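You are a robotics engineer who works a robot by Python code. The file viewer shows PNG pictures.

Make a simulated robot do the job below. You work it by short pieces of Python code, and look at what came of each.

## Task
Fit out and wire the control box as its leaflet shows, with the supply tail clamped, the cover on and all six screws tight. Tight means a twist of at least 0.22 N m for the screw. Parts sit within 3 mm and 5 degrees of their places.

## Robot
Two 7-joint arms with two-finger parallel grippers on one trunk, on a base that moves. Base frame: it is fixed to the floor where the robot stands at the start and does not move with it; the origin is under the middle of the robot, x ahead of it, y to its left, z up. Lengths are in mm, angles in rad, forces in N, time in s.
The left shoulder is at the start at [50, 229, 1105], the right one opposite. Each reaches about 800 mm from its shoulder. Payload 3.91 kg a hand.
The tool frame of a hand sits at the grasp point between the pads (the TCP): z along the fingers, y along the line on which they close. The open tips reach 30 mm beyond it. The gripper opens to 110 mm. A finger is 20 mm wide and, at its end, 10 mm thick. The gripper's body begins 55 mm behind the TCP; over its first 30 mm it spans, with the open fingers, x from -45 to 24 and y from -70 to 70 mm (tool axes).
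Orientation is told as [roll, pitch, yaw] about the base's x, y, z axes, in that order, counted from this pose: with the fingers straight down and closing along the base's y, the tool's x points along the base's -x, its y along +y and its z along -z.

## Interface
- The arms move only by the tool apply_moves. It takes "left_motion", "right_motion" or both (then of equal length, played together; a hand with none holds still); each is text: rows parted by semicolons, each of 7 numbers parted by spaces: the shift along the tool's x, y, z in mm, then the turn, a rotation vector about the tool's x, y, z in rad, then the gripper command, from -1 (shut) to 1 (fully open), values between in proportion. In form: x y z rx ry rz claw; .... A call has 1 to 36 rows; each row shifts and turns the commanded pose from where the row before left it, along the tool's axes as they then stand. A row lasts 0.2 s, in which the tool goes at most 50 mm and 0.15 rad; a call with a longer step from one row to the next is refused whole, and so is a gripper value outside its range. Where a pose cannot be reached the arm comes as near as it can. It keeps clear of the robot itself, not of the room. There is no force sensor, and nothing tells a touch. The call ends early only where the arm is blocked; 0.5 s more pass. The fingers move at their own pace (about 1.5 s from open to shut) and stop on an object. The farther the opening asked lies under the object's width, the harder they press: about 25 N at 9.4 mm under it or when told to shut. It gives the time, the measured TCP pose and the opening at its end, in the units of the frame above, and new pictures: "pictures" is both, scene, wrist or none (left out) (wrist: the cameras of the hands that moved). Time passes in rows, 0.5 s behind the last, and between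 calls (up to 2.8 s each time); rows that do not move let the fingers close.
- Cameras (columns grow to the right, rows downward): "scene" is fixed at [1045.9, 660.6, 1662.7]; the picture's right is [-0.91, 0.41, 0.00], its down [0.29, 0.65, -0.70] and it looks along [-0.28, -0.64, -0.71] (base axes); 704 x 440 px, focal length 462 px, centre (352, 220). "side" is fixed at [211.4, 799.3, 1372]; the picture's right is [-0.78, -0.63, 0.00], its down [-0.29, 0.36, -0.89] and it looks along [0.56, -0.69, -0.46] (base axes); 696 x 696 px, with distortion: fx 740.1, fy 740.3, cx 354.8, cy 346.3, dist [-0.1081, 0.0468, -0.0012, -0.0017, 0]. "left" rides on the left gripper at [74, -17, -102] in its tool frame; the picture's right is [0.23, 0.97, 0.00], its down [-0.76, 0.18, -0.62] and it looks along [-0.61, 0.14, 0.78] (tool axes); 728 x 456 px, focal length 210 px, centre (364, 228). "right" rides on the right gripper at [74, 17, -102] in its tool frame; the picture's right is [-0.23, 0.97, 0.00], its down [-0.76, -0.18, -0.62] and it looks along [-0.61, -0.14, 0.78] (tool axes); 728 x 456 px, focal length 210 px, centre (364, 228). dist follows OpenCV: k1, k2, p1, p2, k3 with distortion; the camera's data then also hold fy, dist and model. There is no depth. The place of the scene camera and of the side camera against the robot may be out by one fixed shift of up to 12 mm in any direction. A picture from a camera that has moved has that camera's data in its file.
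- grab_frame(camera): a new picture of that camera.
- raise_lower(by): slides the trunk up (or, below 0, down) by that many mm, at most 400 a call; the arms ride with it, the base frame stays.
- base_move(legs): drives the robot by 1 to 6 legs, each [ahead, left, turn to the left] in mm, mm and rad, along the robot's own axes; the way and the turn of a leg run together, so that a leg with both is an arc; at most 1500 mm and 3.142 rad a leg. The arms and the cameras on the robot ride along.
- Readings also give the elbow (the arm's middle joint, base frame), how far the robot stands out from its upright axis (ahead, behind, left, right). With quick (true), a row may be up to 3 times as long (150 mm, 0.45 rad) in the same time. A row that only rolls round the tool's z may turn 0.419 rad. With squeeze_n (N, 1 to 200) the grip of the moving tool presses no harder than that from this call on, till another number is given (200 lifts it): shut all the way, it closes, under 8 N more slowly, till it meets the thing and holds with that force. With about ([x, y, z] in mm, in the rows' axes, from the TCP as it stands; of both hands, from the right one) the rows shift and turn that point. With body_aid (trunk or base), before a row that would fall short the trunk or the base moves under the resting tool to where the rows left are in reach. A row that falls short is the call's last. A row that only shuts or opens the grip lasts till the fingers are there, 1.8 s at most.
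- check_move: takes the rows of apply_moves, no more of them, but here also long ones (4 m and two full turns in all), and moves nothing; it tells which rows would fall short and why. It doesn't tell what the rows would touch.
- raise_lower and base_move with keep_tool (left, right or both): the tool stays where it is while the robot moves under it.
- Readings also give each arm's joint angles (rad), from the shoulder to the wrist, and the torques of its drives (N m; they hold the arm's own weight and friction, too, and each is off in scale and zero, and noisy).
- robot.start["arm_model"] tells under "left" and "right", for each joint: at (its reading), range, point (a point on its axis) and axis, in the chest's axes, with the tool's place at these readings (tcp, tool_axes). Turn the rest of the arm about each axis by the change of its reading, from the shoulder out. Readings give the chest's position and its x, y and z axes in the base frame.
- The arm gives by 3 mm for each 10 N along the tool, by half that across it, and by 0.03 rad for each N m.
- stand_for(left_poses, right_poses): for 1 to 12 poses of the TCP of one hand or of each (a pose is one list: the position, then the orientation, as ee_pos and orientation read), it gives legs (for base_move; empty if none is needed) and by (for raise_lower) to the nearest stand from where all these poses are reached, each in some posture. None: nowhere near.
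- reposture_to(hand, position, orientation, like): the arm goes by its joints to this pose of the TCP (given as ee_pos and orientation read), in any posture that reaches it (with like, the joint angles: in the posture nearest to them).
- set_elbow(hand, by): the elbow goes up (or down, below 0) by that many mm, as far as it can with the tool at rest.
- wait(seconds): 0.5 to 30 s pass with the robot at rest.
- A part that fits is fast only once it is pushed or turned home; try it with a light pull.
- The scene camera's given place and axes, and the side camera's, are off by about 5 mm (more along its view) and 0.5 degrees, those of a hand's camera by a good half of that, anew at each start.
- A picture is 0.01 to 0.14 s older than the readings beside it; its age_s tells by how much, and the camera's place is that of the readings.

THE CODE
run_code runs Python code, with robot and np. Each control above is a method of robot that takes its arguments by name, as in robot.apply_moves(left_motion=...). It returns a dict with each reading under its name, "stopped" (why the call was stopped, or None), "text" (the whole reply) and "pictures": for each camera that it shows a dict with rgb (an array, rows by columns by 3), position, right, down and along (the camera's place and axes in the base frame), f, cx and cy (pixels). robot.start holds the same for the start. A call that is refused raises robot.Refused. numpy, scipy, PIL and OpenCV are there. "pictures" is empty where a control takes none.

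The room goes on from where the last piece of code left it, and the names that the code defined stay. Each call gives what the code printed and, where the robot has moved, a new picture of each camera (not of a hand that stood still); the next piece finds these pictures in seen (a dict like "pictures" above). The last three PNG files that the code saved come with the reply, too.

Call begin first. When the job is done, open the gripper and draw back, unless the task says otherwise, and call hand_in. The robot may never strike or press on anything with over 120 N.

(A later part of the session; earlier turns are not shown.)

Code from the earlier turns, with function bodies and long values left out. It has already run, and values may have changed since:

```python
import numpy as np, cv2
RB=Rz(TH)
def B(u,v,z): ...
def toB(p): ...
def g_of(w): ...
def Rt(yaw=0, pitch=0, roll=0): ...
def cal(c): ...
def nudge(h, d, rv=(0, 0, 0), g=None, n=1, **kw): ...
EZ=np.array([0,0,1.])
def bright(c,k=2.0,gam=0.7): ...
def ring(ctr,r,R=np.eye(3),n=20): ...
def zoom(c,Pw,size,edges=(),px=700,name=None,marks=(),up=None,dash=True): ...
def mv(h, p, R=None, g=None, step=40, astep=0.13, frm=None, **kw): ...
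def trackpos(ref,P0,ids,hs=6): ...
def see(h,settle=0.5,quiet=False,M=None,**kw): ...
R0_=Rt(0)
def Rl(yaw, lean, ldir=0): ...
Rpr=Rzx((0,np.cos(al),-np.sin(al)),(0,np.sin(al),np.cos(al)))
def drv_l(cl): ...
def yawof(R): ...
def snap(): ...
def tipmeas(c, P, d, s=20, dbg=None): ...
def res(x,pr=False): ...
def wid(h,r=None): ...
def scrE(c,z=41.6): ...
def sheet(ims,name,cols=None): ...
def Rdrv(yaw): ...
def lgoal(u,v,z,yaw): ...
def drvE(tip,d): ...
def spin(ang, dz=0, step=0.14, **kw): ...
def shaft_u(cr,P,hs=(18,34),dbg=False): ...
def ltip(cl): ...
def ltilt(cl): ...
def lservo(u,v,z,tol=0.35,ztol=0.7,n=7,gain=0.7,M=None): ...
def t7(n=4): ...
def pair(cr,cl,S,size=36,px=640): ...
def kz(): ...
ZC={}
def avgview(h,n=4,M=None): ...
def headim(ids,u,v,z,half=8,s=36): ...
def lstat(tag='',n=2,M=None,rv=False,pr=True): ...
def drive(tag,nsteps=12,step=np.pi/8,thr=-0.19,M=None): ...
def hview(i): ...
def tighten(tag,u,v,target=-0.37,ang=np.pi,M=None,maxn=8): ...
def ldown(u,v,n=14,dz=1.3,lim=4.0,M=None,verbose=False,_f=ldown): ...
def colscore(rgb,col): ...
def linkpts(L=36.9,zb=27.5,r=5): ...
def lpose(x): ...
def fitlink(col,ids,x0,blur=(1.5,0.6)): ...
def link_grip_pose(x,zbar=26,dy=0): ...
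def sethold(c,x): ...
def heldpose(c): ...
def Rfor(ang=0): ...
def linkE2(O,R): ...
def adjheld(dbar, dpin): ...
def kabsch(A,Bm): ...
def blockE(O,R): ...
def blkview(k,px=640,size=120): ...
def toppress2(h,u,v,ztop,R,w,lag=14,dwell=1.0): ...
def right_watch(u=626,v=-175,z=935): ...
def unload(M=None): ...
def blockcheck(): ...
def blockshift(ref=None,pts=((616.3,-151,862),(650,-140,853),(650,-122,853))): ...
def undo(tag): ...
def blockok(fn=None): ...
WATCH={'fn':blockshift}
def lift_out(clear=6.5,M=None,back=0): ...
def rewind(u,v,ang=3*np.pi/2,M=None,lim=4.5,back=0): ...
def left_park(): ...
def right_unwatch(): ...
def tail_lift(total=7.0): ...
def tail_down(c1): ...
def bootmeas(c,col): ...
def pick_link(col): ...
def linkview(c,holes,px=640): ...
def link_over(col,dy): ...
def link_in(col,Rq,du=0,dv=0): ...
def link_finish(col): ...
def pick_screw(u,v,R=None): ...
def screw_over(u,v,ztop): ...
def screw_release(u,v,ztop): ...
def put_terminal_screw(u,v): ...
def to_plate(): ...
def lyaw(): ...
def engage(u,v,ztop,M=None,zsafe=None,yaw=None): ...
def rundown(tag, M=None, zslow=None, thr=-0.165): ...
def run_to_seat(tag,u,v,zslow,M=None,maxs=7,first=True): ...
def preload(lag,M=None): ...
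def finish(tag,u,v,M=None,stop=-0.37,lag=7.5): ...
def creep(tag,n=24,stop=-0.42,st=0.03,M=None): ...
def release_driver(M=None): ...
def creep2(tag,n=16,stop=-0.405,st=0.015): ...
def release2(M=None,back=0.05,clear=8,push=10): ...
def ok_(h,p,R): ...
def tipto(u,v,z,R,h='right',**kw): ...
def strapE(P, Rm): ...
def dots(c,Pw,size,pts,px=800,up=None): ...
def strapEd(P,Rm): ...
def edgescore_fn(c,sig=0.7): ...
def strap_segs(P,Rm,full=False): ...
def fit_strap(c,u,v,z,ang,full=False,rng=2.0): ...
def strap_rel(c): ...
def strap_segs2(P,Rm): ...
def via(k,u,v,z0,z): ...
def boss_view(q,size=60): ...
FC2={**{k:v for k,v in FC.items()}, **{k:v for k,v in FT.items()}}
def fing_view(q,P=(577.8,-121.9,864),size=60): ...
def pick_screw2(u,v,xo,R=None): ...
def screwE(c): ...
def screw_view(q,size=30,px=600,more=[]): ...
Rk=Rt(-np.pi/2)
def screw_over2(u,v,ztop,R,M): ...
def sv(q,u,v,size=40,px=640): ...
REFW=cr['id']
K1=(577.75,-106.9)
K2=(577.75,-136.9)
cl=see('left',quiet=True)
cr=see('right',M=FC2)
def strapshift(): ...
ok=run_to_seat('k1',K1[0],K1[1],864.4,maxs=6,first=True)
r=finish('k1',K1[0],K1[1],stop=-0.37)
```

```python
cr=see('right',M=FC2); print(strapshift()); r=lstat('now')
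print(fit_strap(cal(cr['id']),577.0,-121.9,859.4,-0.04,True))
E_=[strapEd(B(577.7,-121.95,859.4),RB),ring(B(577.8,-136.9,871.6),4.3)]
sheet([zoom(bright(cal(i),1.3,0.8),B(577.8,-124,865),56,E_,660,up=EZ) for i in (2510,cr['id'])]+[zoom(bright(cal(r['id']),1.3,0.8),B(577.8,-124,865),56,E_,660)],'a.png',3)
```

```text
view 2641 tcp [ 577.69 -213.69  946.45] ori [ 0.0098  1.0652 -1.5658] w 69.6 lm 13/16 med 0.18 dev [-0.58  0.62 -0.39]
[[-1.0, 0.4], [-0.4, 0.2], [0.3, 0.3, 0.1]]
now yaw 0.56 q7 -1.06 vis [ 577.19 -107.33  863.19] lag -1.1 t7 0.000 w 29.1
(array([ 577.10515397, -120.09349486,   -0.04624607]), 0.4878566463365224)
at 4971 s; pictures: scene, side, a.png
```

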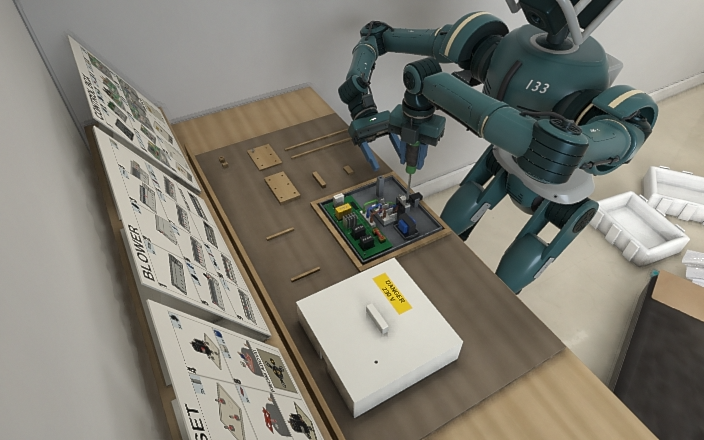

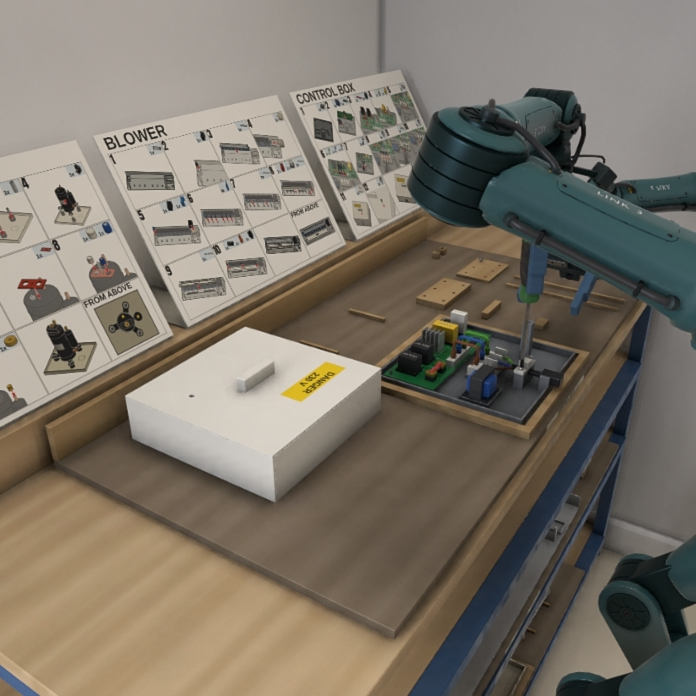

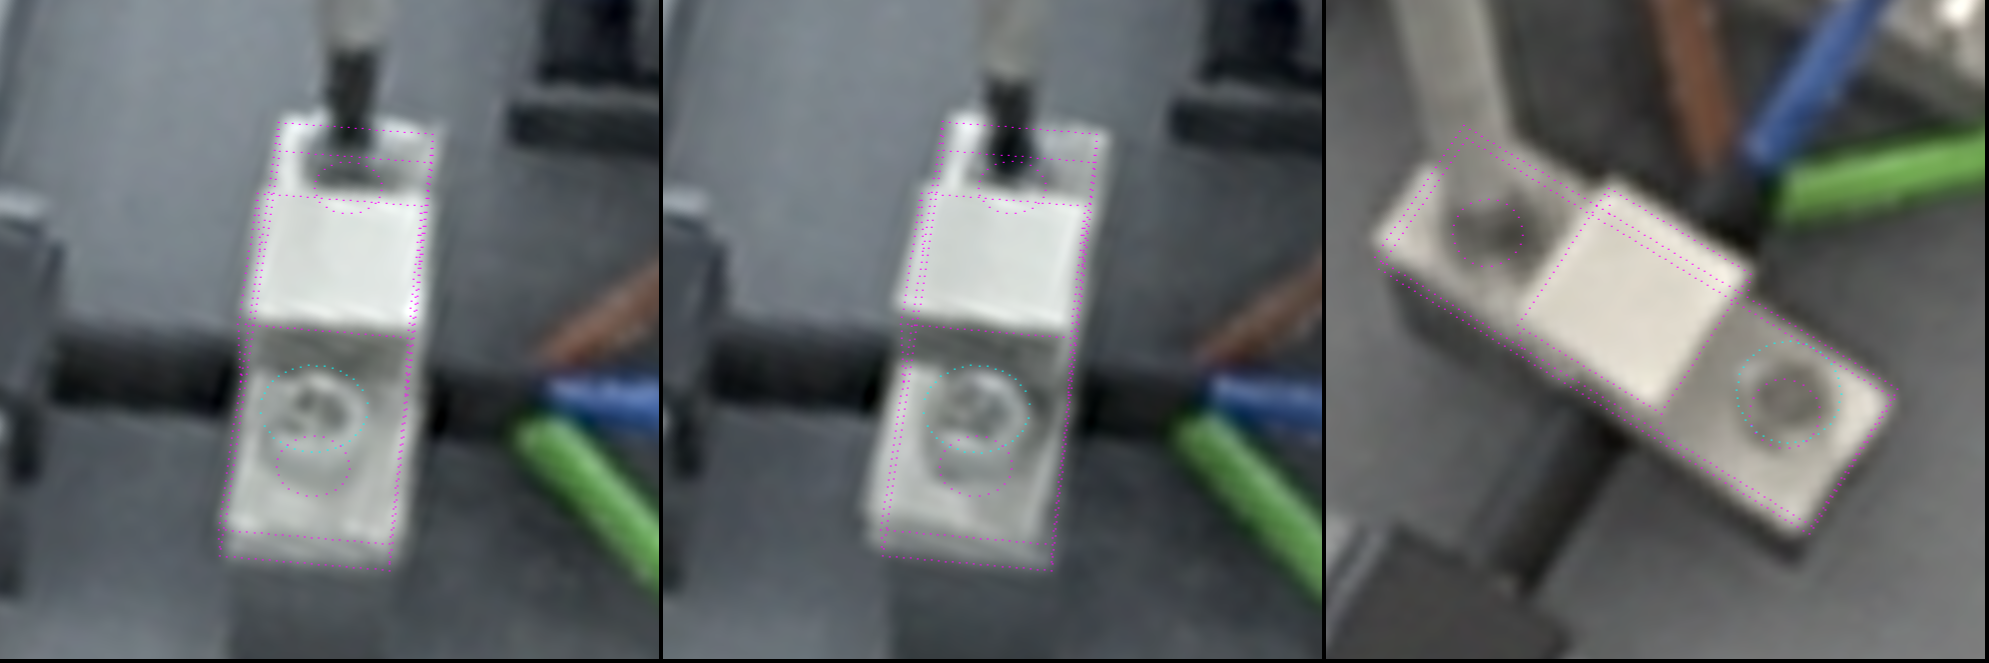

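```python
def trayshift():
    c=see('right',quiet=True,M=FC2); o=[]
    for p,s in (((616.3,-151,862),0.7),):
        t=trackpos(REFW,p,[c['id']],hs=4)
        o.append(np.round((np.array(t[0][1])-p[:2])*s,1).tolist() if t else None)
    d=toB(c['tcp']-cal(REFW)['tcp']); o.append(np.round(d*0.5,1).tolist())
    return o
WATCH['fn']=trayshift
for k in range(5):
    nudge('left',(0,0,1.5),n=2); ZC['cmd']+=1.5; r1=lstat('up',n=1); print(trayshift()); blockok(trayshift)
nudge('left',(0,0,70),n=3); cw=see('right',M=FC2)
left_park()
mv('right',B(580,-220,985),Rpr); mv('right',B(580,-200,985),Rk)
mv('right',B(578,-165,935),Rk); ca=see('right',M=FC2)
mv('right',B(600,-140,960),Rt(-0.7))
mv('right',B(650,-122,935),R0_); cb=see('right')
mv('right',B(577,-122,925),Rl(0,0.32,0)); cc=see('right',M=FC2)
for q in (cw,ca,cb,cc): print(q['id'],fit_strap(cal(q['id']),577.2,-121.9,859.4,-0.03,True))
E_=[strapEd(B(577.7,-121.95,859.4),RB),ring(B(577.8,-136.9,871.6),4.3)+ring(B(577.8,-106.9,867.7),4.3)]
sheet([zoom(bright(cal(q['id']),1.2,0.8),B(577.8,-122,865),56,E_,900) for q in (cw,ca,cb,cc)],'a.png',2)
```

```text
up yaw 0.56 q7 -1.06 vis [ 576.65 -107.11  864.95] lag -0.8 t7 -0.050 w 29.1
[[-0.3, 0.1], [0.3, 0.3, 0.0]]
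up yaw 0.56 q7 -1.06 vis [ 576.46 -106.89  867.01] lag -0.3 t7 -0.060 w 29.1
[[-0.2, 0.1], [0.3, 0.3, 0.0]]
up yaw 0.56 q7 -1.06 vis [ 576.57 -106.71  867.83] lag -1.0 t7 -0.120 w 29.1
[[-0.3, 0.1], [0.3, 0.3, 0.0]]
up yaw 0.56 q7 -1.06 vis [ 576.72 -106.98  869.86] lag -0.4 t7 -0.060 w 29.1
[[-0.2, 0.1], [0.3, 0.3, 0.0]]
up yaw 0.56 q7 -1.06 vis [ 576.93 -106.49  870.92] lag -0.9 t7 -0.060 w 29.1
[[-0.2, 0.1], [0.3, 0.3, 0.0]]
view 2659 tcp [ 577.76 -213.73  946.42] ori [ 0.0094  1.0655 -1.5656] w 69.6 lm 13/16 med 0.21 dev [-0.49  0.54 -0.32]
view 2660 tcp [ 577.84 -162.57  933.36] ori [-0.0112 -0.0017 -1.567 ] w 69.6 lm 13/15 med 0.17 dev [ 0.97  0.81 -0.57]
view 2661 tcp [ 648.81 -121.72  934.94] ori [0.003  0.0065 0.0038] w 69.6 lm 9/10 med 0.19 dev [ 0.99  1.33 -0.02]
view 2662 tcp [ 578.39 -123.06  923.49] ori [-0.0013 -0.3194  0.0039] w 69.6 lm 14/17 med 0.13 dev [0.52 0.64 0.02]
2659 (array([ 576.90861315, -120.29261511,   -0.043943  ]), 0.48580365325275165)
2660 (array([ 577.58365367, -120.99216606,   -0.06414806]), 0.5242546625876885)
2661 (array([ 577.59200686, -121.66335289,   -0.05812251]), 0.5519306329705964)
2662 (array([ 578.04231555, -121.55479012,   -0.01821304]), 0.4219816580100648)
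at 4999 s; pictures: scene, right, left, side, a.png
```

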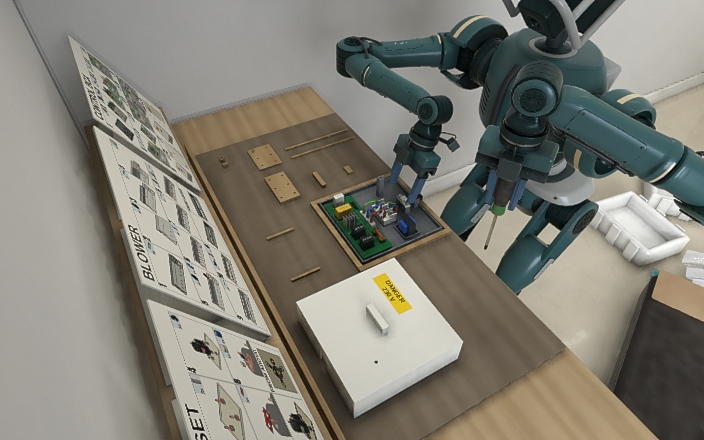

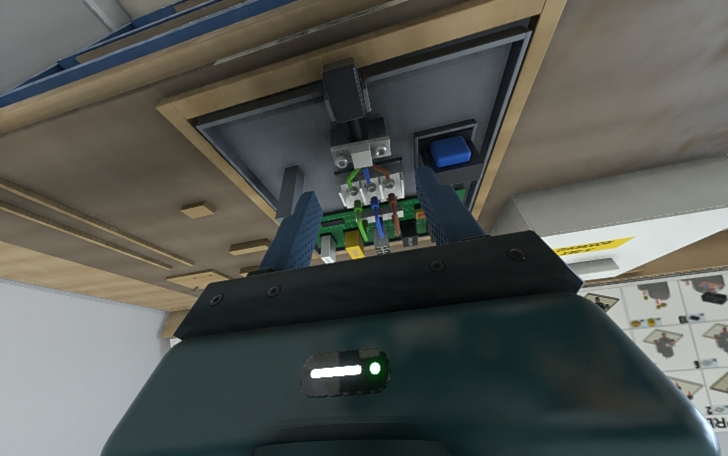

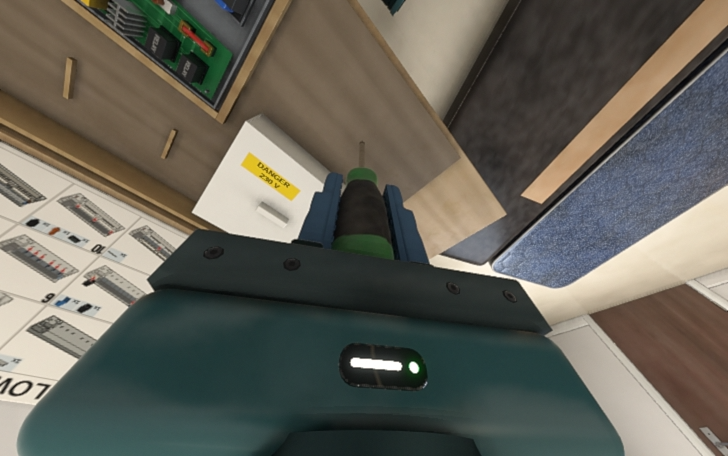

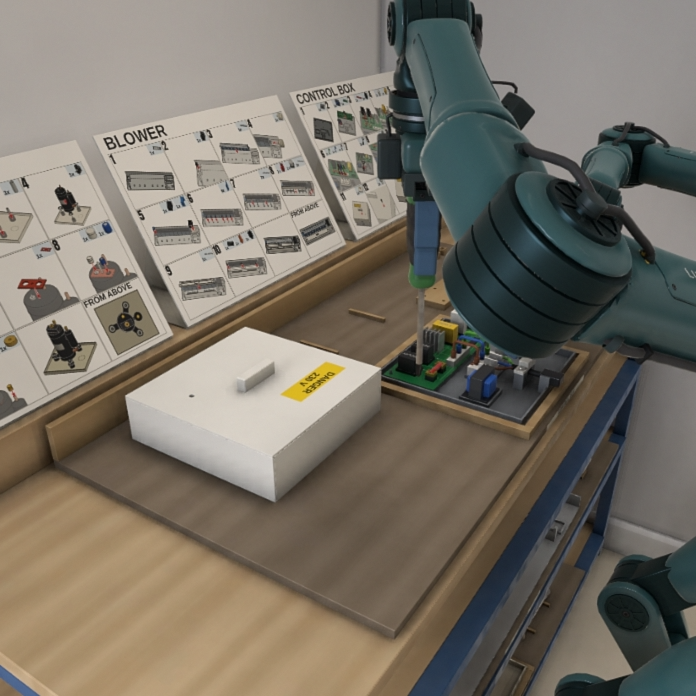

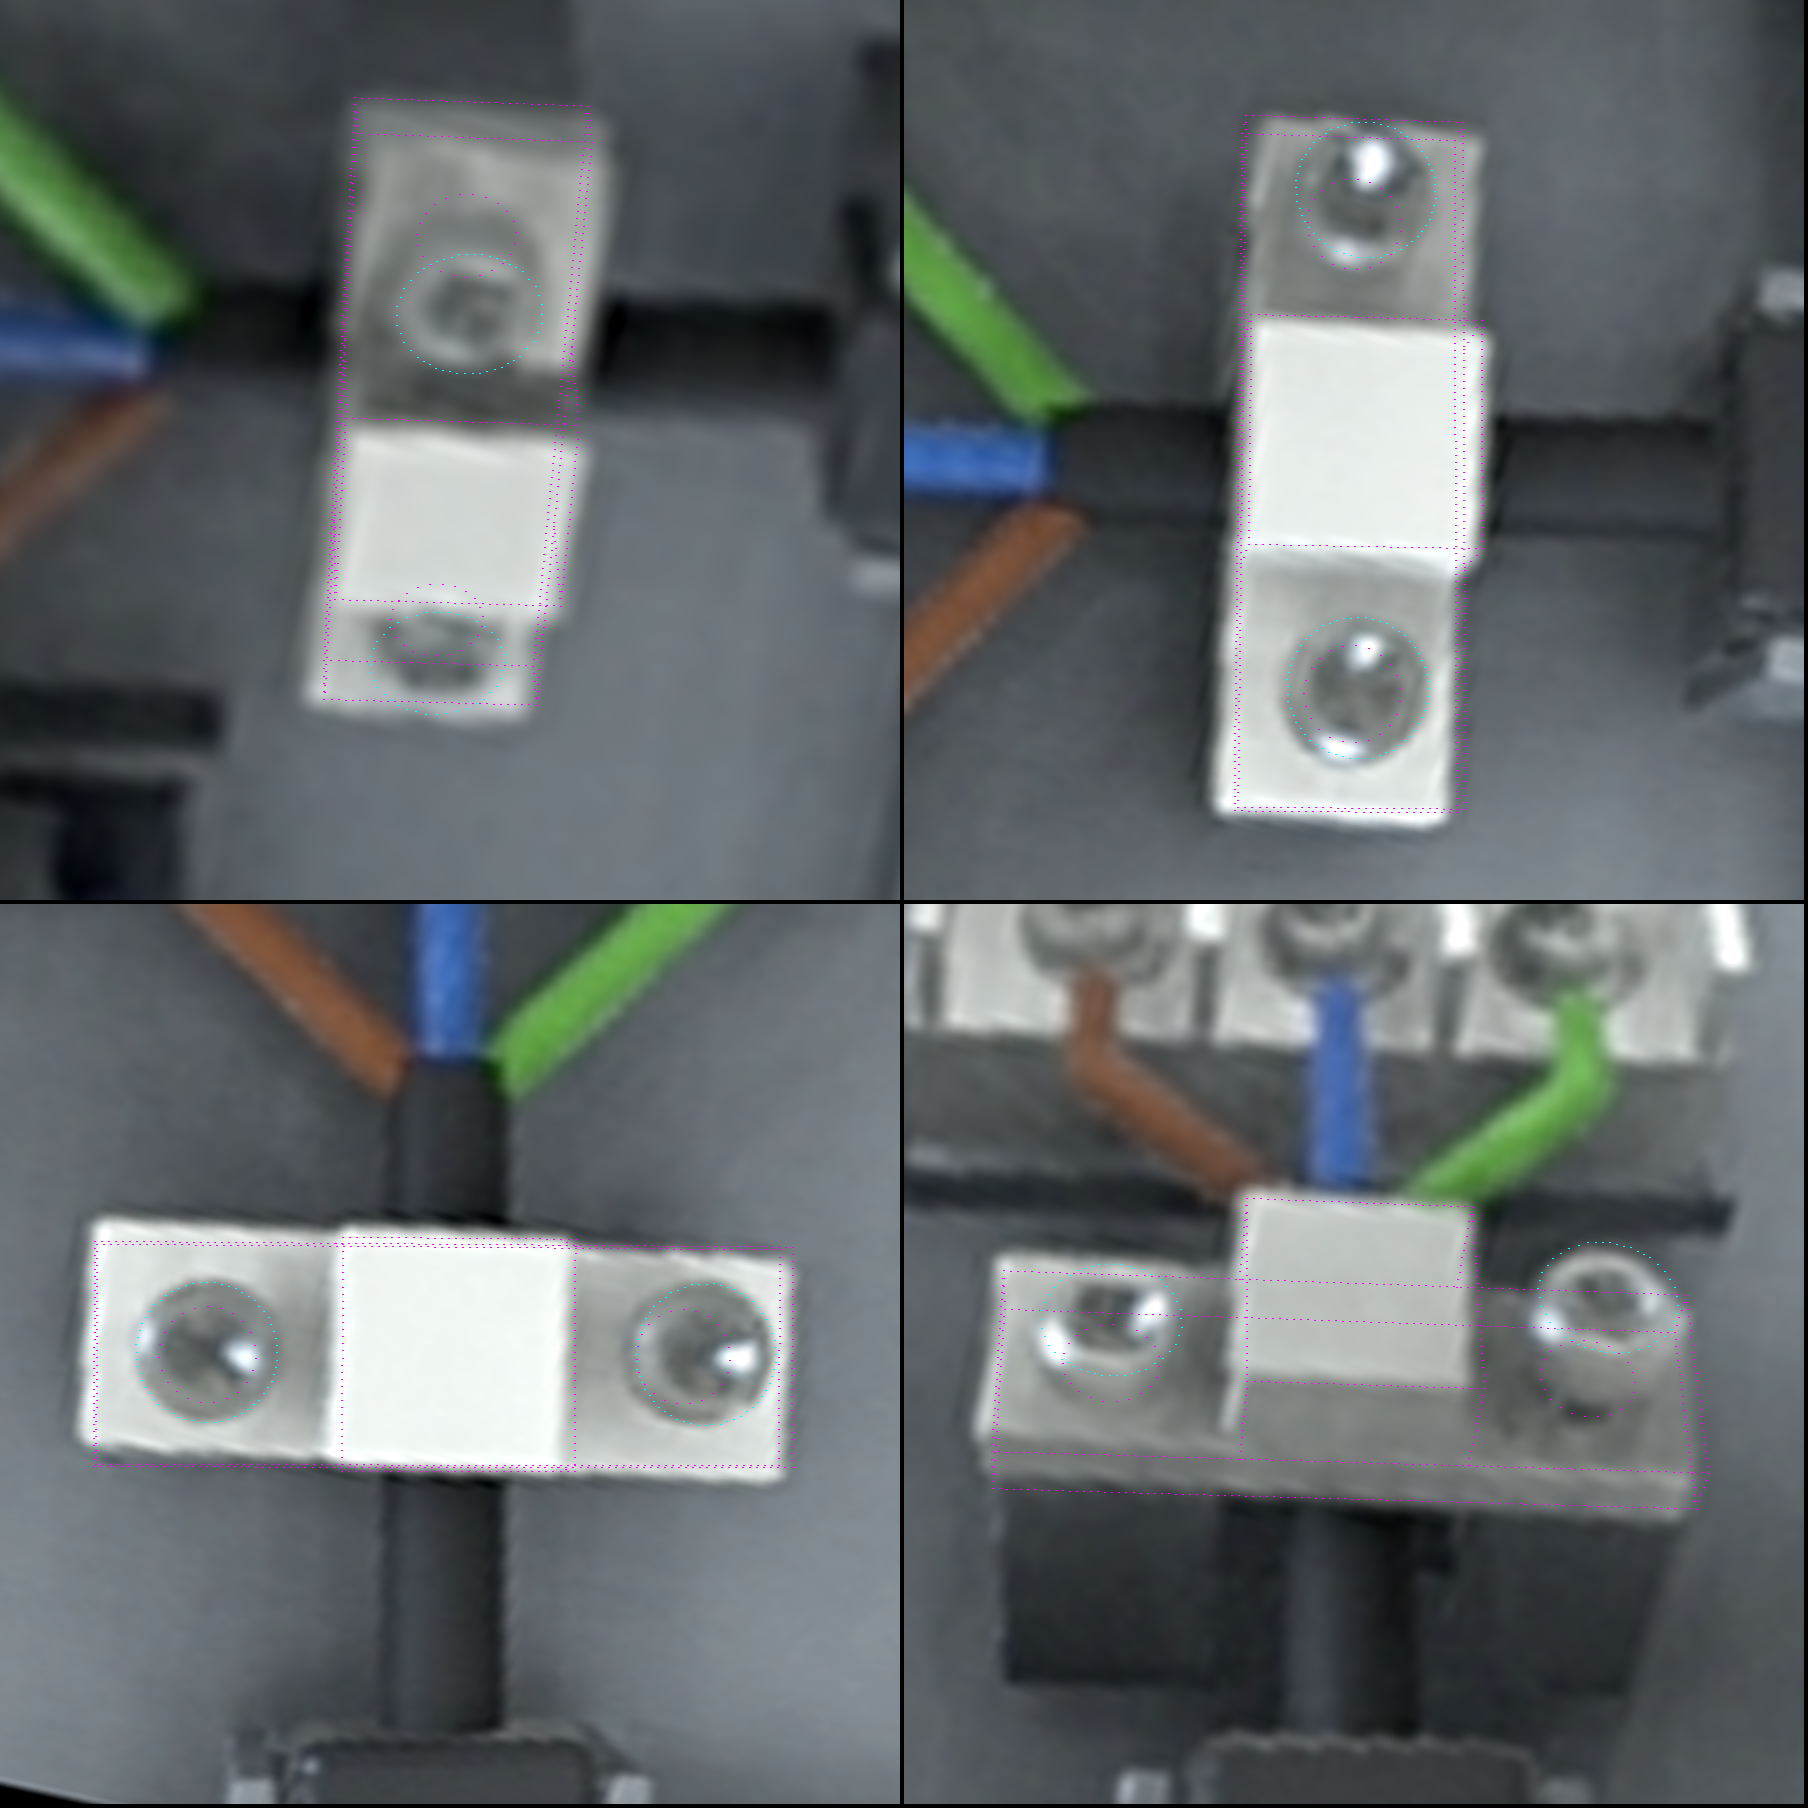

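```python
mv('right',B(590,-130,975),R0_,g=g_of(70))
mv('right',B(580,-180,990),Rk)
mv('right',B(580,-235,995),Rk)
mv('right',B(578,-240,980),Rpr)
mv('right',B(578,-219,946),Rpr,step=20)
cr=see('right',M=FC2); REFW=cr['id']; print(trayshift())
r=engage(K2[0],K2[1],871.6,zsafe=935)
cr=see('right',quiet=True,M=FC2); cl=see('left',quiet=True)
lstat('eng'); print(WATCH['fn']())
sheet(pair(cr,cl,B(K2[0],K2[1],867.6)),'a.png',2)
```

```text
view 2663 tcp [ 575.38 -219.48  945.68] ori [ 0.001   1.0717 -1.57  ] w 69.6 lm 14/15 med 0.15 dev [-0.07  0.48 -0.36]
[[-0.0, -0.0], [0.0, -0.0, 0.1]]
lservo it 1 err [ 0.52 -0.36 -0.29] tilt [-0.0034  0.0015] lm 16/17 med 0.12 dev [-0.48  0.59  0.28]
lservo it 6 err [ 0.31  0.6  -1.25] tilt [-0.0039  0.0025] lm 16/17 med 0.09 dev [-0.46  0.85 -0.29]
down [873.6, 872.1, 870.6, 869.6, 868.2, 867.3, 867.3, 867.2, 867.2, 867.1] at [ 578.16 -136.22  867.12] lag 4.8 F [ 0.7  1.8 10.6]
eng yaw 4.31 q7 2.46 vis [ 578.16 -136.25  867.12] lag 4.8 t7 -0.085 w 29.1
[[-0.0, -0.1], [-0.1, 0.1, 0.1]]
at 5041 s; pictures: scene, right, left, side, a.png
```

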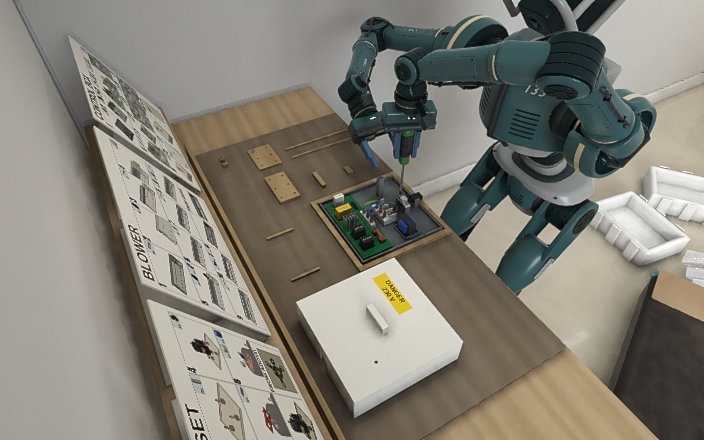

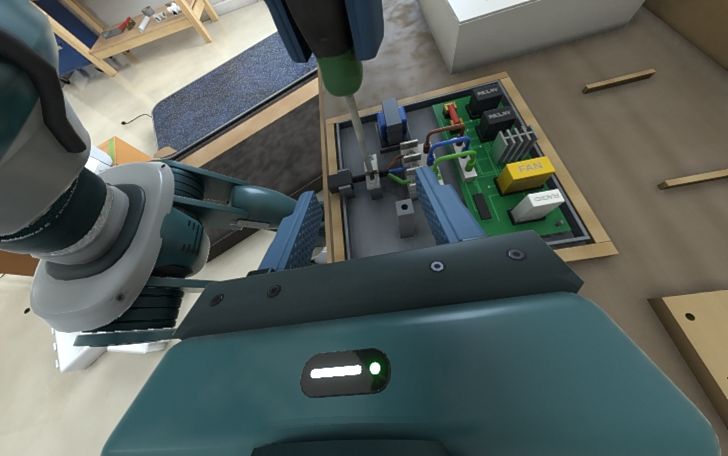

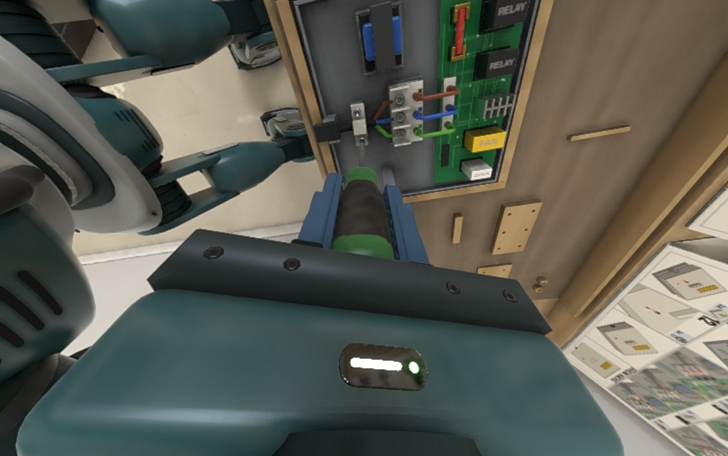

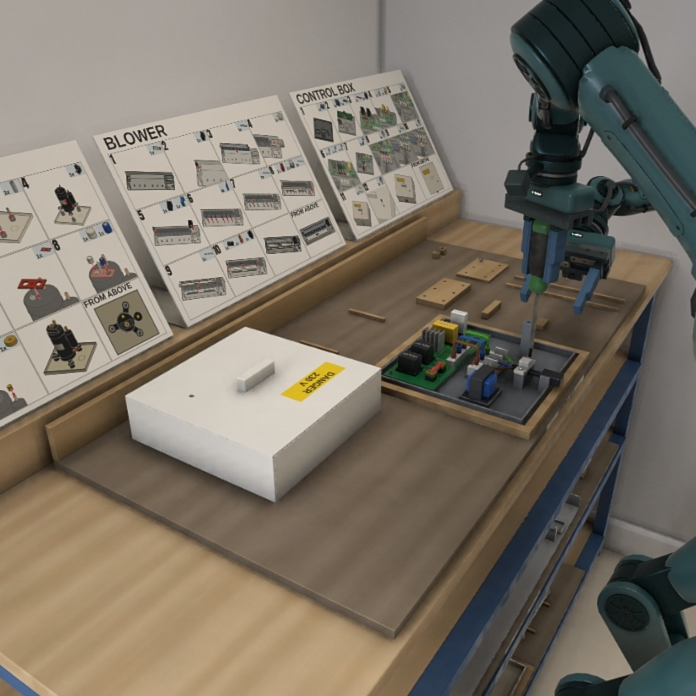

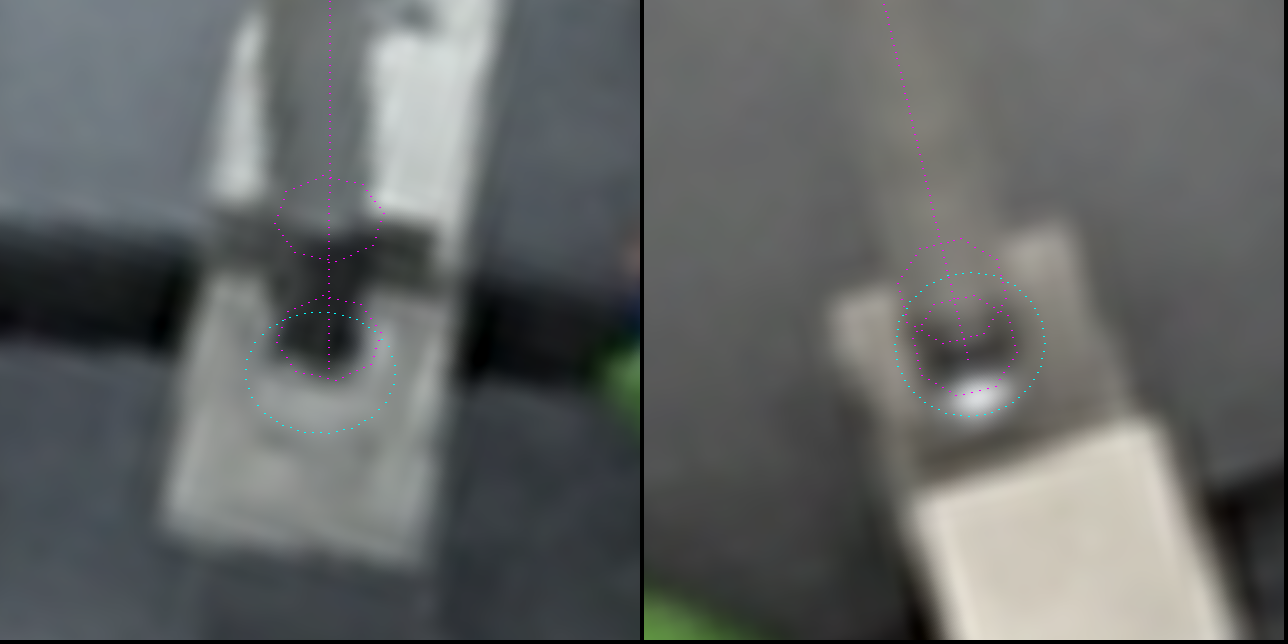

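```python
K2=(577.8,-136.9)
ok=run_to_seat('k2',K2[0],K2[1],864.2,maxs=8,first=True); print(ok, WATCH['fn']())
```

```text
k2 yaw -0.80 z [867.2, 867.1, 866.9, 866.0, 866.0, 866.0, 865.7] t7 [-0.08, -0.08, -0.09, -0.03, -0.05, -0.03, -0.09] lag 4.1 uv [ 577.86 -137.11]
lservo it 2 err [ 0.45 -0.05 -0.14] tilt [-0.0037  0.0075] lm 14/15 med 0.18 dev [0.58 1.84 0.05]
down [869.3, 869.3, 868.0, 866.7, 865.7, 865.8, 865.7, 865.8] at [ 578.17 -136.7   865.78] lag 5.0 F [-0.4  1.4  9.9]
k2 yaw -0.80 z [865.7, 865.6, 865.4, 865.4, 865.4, 865.0, 865.2] t7 [-0.06, -0.1, -0.04, -0.05, -0.09, -0.03, -0.09] lag 5.0 uv [ 577.7  -137.13]
lservo it 0 err [-0.04  0.49 -0.34] tilt [-0.0019  0.0076] lm 14/15 med 0.23 dev [-0.66  1.14  0.21]
down [870.1, 868.6, 867.2, 866.4, 865.1, 865.1, 865.2, 865.2] at [ 578.19 -136.65  865.19] lag 5.1 F [-2.3  0.2 11.5]
k2 yaw -0.80 z [865.0, 865.1, 864.9, 864.9, 864.9, 864.7, 864.6] t7 [-0.09, -0.08, -0.07, -0.04, -0.03, -0.1, -0.03] lag 5.2 uv [ 577.78 -137.18]
!! moved [[0.7, -0.1], [0.2, -0.0, -0.1]]
Traceback (most recent call last):
  File "code323", line 2, in <module>
    ok=run_to_seat('k2',K2[0],K2[1],864.2,maxs=8,first=True); print(ok, WATCH['fn']())
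  File "code267", line 36, in run_to_seat
    if s or not first: rewind(u,v,M=M,back=-0.04)
                       ~~~~~~^^^^^^^^^^^^^^^^^^^^
  File "code251", line 21, in rewind
    r=lift_out(6.0,M,back); blockok(WATCH['fn'])
                            ~~~~~~~^^^^^^^^^^^^^
  File "code251", line 4, in blockok
    if all(x is None for x in o) or any(x is not None and max(map(abs,x))>0.6 for x in o): print('!! moved',o); raise RuntimeError('block')
                                                                                                                ^^^^^^^^^^^^^^^^^^^^^^^^^^^
RuntimeError: block
at 5143 s; pictures: scene, left, side
```

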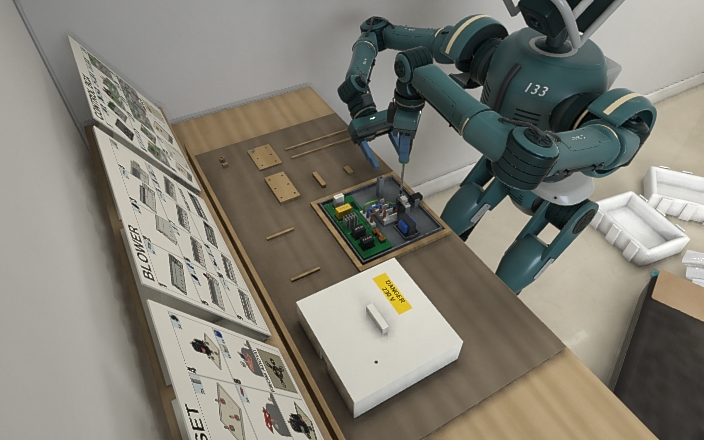

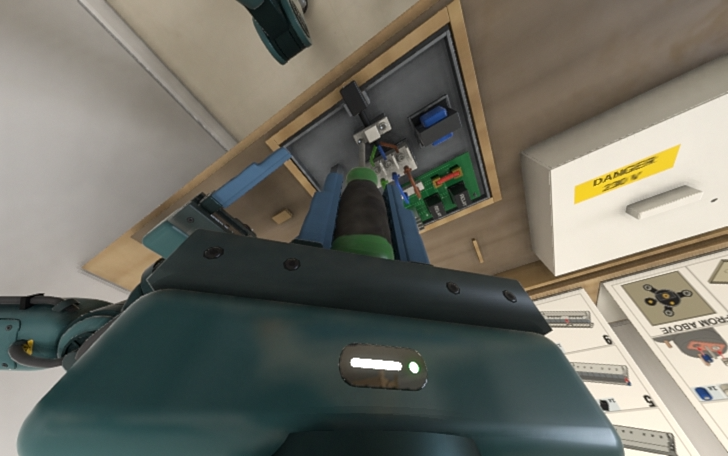

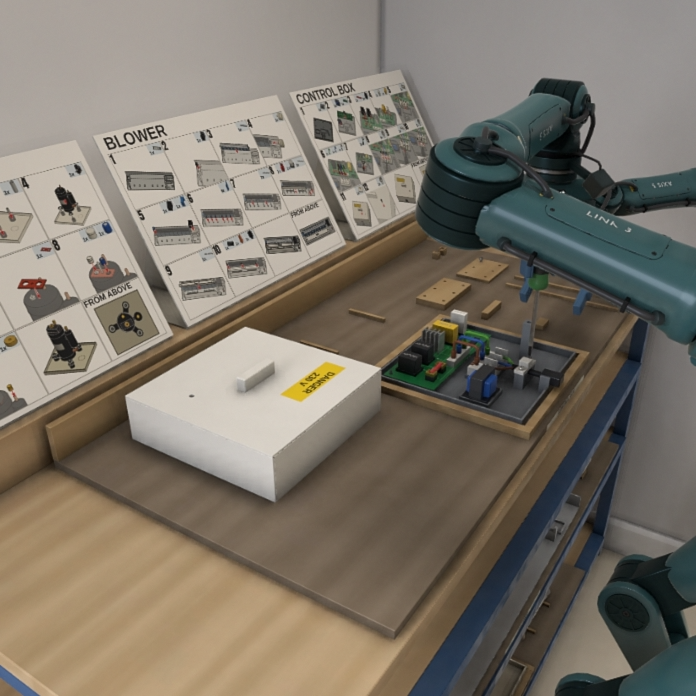

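```python
cr=see('right',M=FC2); print(trayshift(),trayshift()); r=lstat('now')
sheet([zoom(bright(cal(i),1.3,0.8),B(602,-130,860),85,[ring(B(616.3,-151,862),1.5)],900,up=EZ) for i in (REFW,cr['id'])],'a.png',2)
```

```text
view 2746 tcp [ 575.56 -219.5   945.7 ] ori [ 0.0008  1.0717 -1.5718] w 69.6 lm 12/14 med 0.18 dev [0.19 0.74 0.11]
[[0.5, -0.1], [0.1, -0.0, 0.0]] [[0.5, -0.1], [0.1, -0.0, 0.0]]
now yaw -0.76 q7 -2.33 vis [ 577.35 -135.15  870.88] lag 6.7 t7 -0.035 w 29.1
at 5146 s; pictures: scene, side, a.png
```

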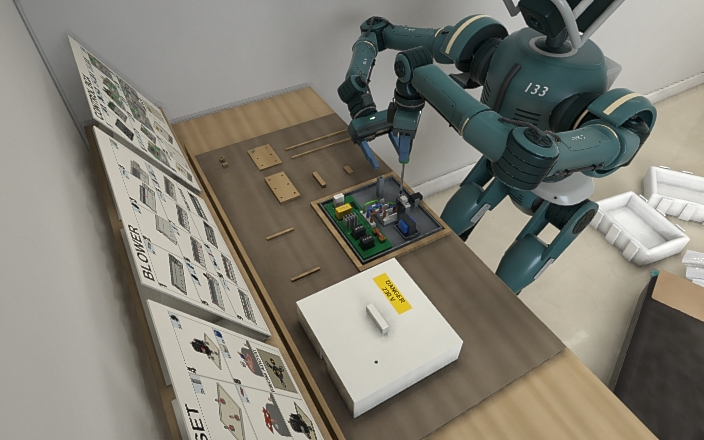

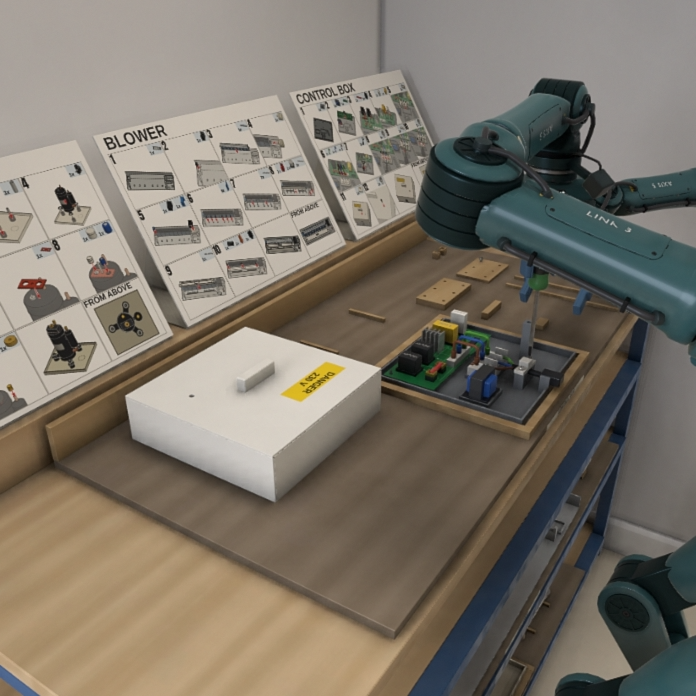

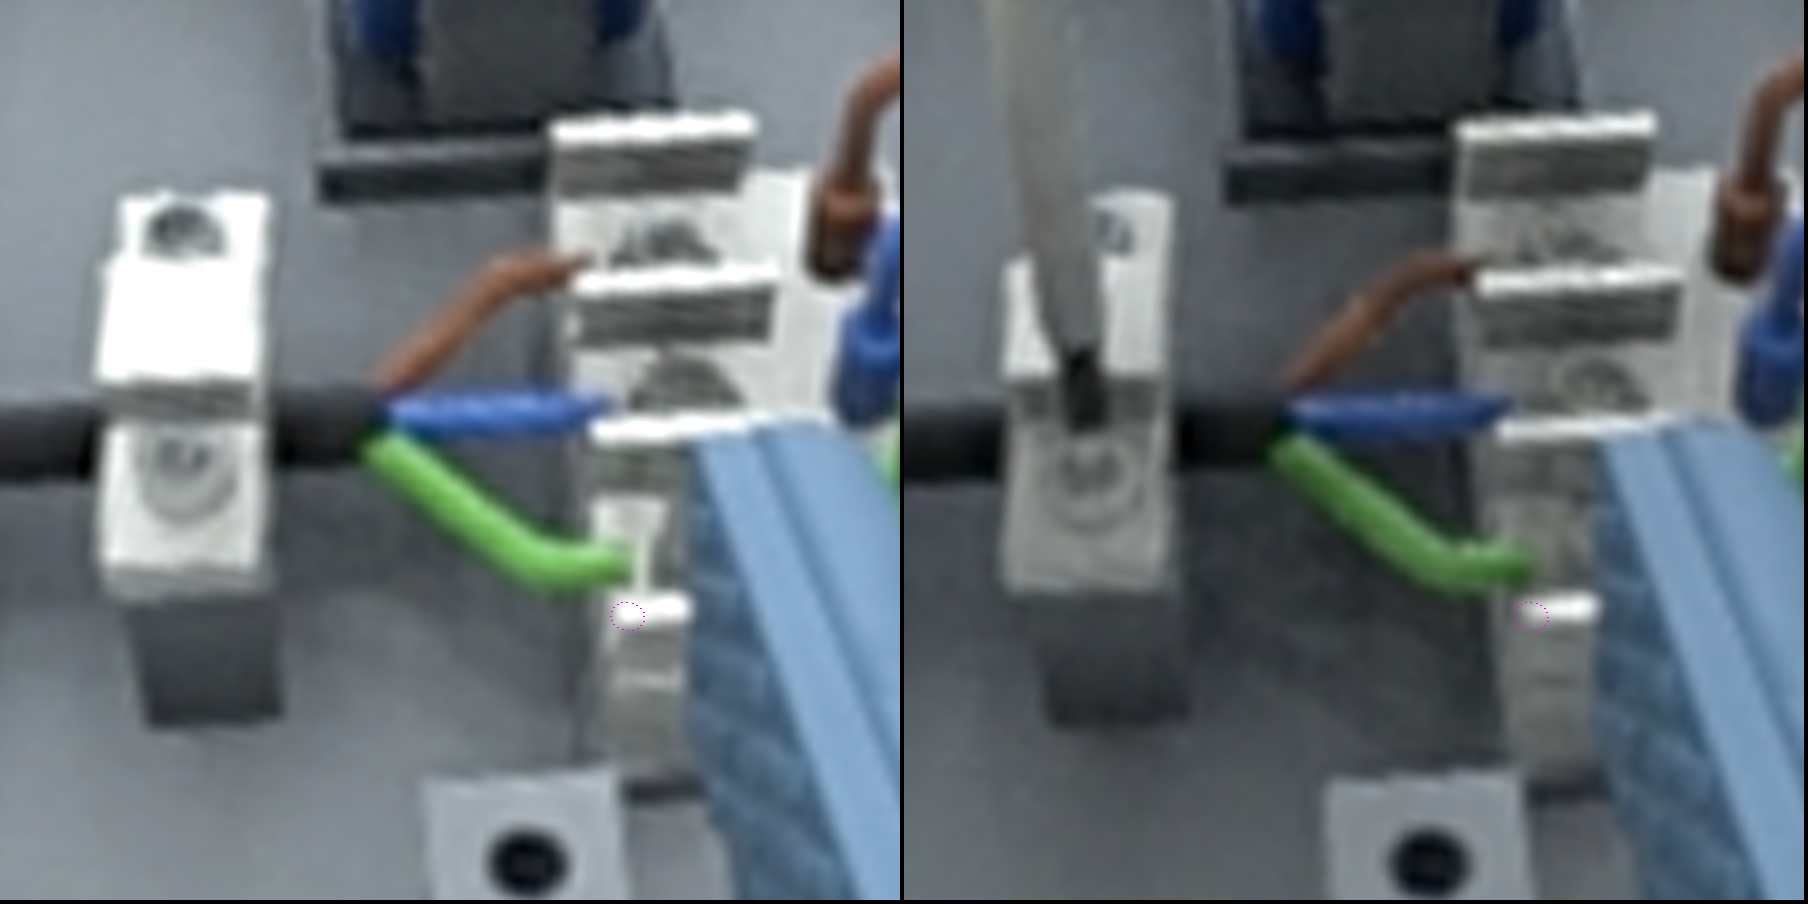

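```python
def trayonly():
    c=see('right',quiet=True,M=FC2); d=toB(c['tcp']-cal(REFW)['tcp']); return [np.round(d*0.5,1).tolist()]
WATCH['fn']=trayonly
spin(-3*np.pi/2)
lservo(K2[0],K2[1],869.6,tol=0.55,ztol=1.0,n=5,gain=0.6); ldown(K2[0],K2[1],lim=4.5)
ok=run_to_seat('k2',K2[0],K2[1],864.2,maxs=5,first=True); print(ok, WATCH['fn']())
```

```text
lservo it 2 err [-0.12  0.31 -0.33] tilt [-0.0034  0.0095] lm 13/14 med 0.13 dev [0.37 0.72 0.03]
down [868.3, 866.9, 865.5, 864.6, 864.6, 864.5, 864.4, 864.6] at [ 578.21 -136.69  864.64] lag 5.1 F [-0.8 -0.8 10.7]
k2 yaw -0.80 z [864.4, 864.4, 864.0, 864.1, 864.3, 864.1, 863.9, 864.3, 864.1] t7 [-0.06, 0.0, -0.02, -0.06, -0.08, -0.06, -0.04, -0.08, -0.05] lag 5.2 uv [ 577.7  -137.22]
lservo it 2 err [ 0.15 -0.21  0.93] tilt [-0.0048  0.0091] lm 12/14 med 0.21 dev [-0.97  1.01  0.81]
down [867.9, 866.4, 865.0, 863.9, 863.9, 863.9, 863.8] at [ 578.14 -136.76  863.84] lag 4.6 F [0.1 1.3 9.9]
k2 yaw -0.76 z [863.7, 863.7, 863.8, 863.6, 863.8, 863.5, 863.5, 863.4, 863.9, 863.6, 864.0, 863.3] t7 [-0.08, -0.03, -0.08, -0.1, -0.06, -0.06, -0.05, -0.1, -0.06, -0.06, -0.12, -0.08] lag 4.7 uv [ 577.79 -137.2 ]
lservo it 0 err [ 0.29  0.28 -0.54] tilt [-0.0031  0.0073] lm 14/15 med 0.13 dev [ 0.57  1.1  -0.27]
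down [867.3, 865.9, 864.9, 863.5, 863.5, 863.4, 863.4, 863.3] at [ 578.   -136.86  863.33] lag 4.9 F [-1.1  0.7  8.3]
k2 yaw 1.25 z [863.4, 863.1, 863.4, 863.4, 863.1, 863.0, 863.3] t7 [-0.04, -0.12, -0.09, -0.14, -0.11, -0.14, -0.18] lag 5.2 uv [ 577.91 -137.29]
True [[0.0, 0.1, 0.0]]
at 5271 s; pictures: scene, left, side
```

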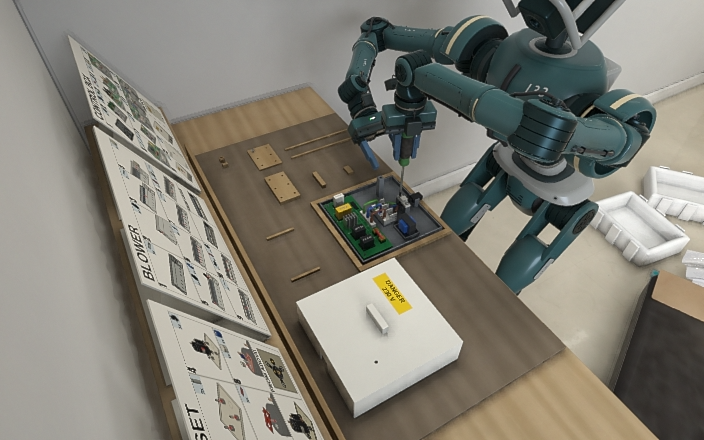

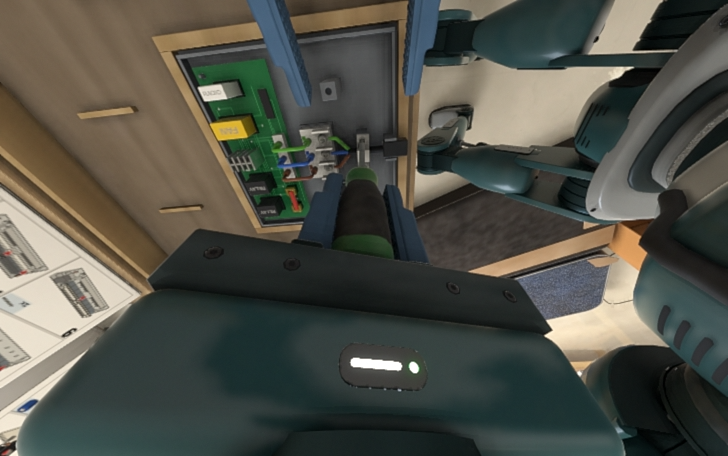

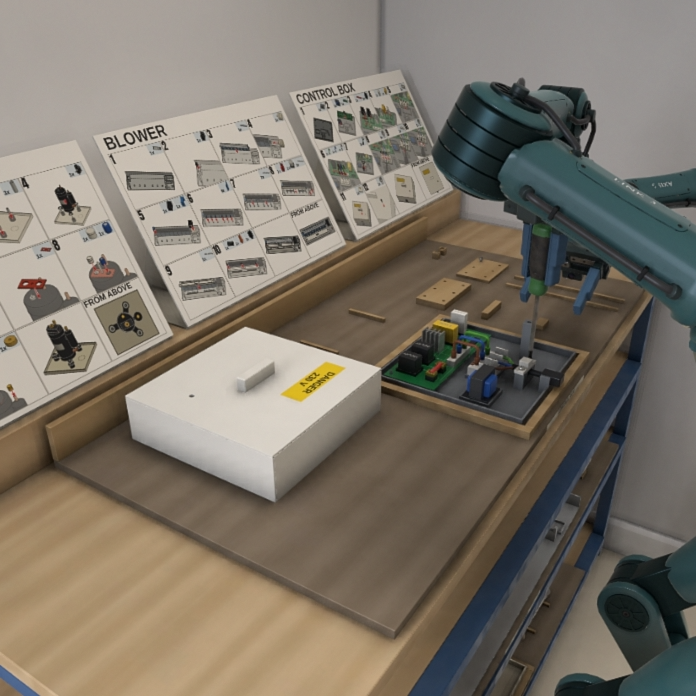

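```python
rewind(K2[0],K2[1],ang=np.pi/2,back=-0.05)
r=finish('k2',K2[0],K2[1],stop=-0.37); print(WATCH['fn']())
if r['t7']>-0.42: creep2('k2'); print(WATCH['fn']())
cr=see('right',M=FC2)
sheet([zoom(bright(cal(i),1.3,0.8),B(577.8,-124,865),56,E_,800,up=EZ) for i in (REFW,cr['id'])],'a.png',2)
```

```text
lservo it 2 err [-0.15  0.14  0.12] tilt [-0.0034  0.0047] lm 12/13 med 0.19 dev [-0.1   0.53  0.76]
down [866.8, 865.0, 863.6, 863.3, 863.2, 863.3, 863.3] at [ 578.14 -137.39  863.34] lag 4.5 F [-0.9  1.7  9.5]
k2 yaw 0.23 q7 -1.37 vis [ 577.7  -137.33  863.51] lag 7.6 t7 -0.328 w 29.1
  coarse [-0.05, -0.17, -0.19, -0.22, -0.22, -0.24] fine [-0.26, -0.32, -0.2, -0.25, -0.32, -0.26, -0.32, -0.23, -0.26, -0.3, -0.28, -0.3, -0.34, -0.25, -0.32, -0.35, -0.39, ('avg', -0.24), -0.3, -0.18, -0.33, -0.3, -0.34, -0.24, -0.3, -0.38, ('avg', -0.258), -0.23, -0.26, -0.34, -0.27, -0.34, -0.34, -0.33, -0.31, -0.26, -0.34, -0.31, -0.27, -0.35, -0.4, ('avg', -0.293), -0.26, -0.43, ('avg', -0.298), -0.39, ('avg', -0.278), -0.37, -0.34, -0.3, -0.36, -0.41, ('avg', -0.272), -0.41, ('avg', -0.297), -0.43, ('avg', -0.33), -0.41, ('avg', -0.302), -0.42, ('avg', -0.288), -0.32, -0.4, ('avg', -0.322), -0.41, ('avg', -0.338), -0.38, ('avg', -0.367)] turned 2.65
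[[-0.3, 0.1, 0.2]]
[-0.462]
k2 yaw 0.21 q7 -1.38 vis [ 577.78 -137.31  863.4 ] lag 7.5 t7 -0.383 w 29.1
[[-0.3, 0.1, 0.2]]
view 2845 tcp [ 574.82 -219.33  946.07] ori [ 0.0031  1.0708 -1.5683] w 69.6 lm 13/14 med 0.15 dev [-0.02  0.73  0.27]
at 5402 s; pictures: scene, left, side, a.png
```

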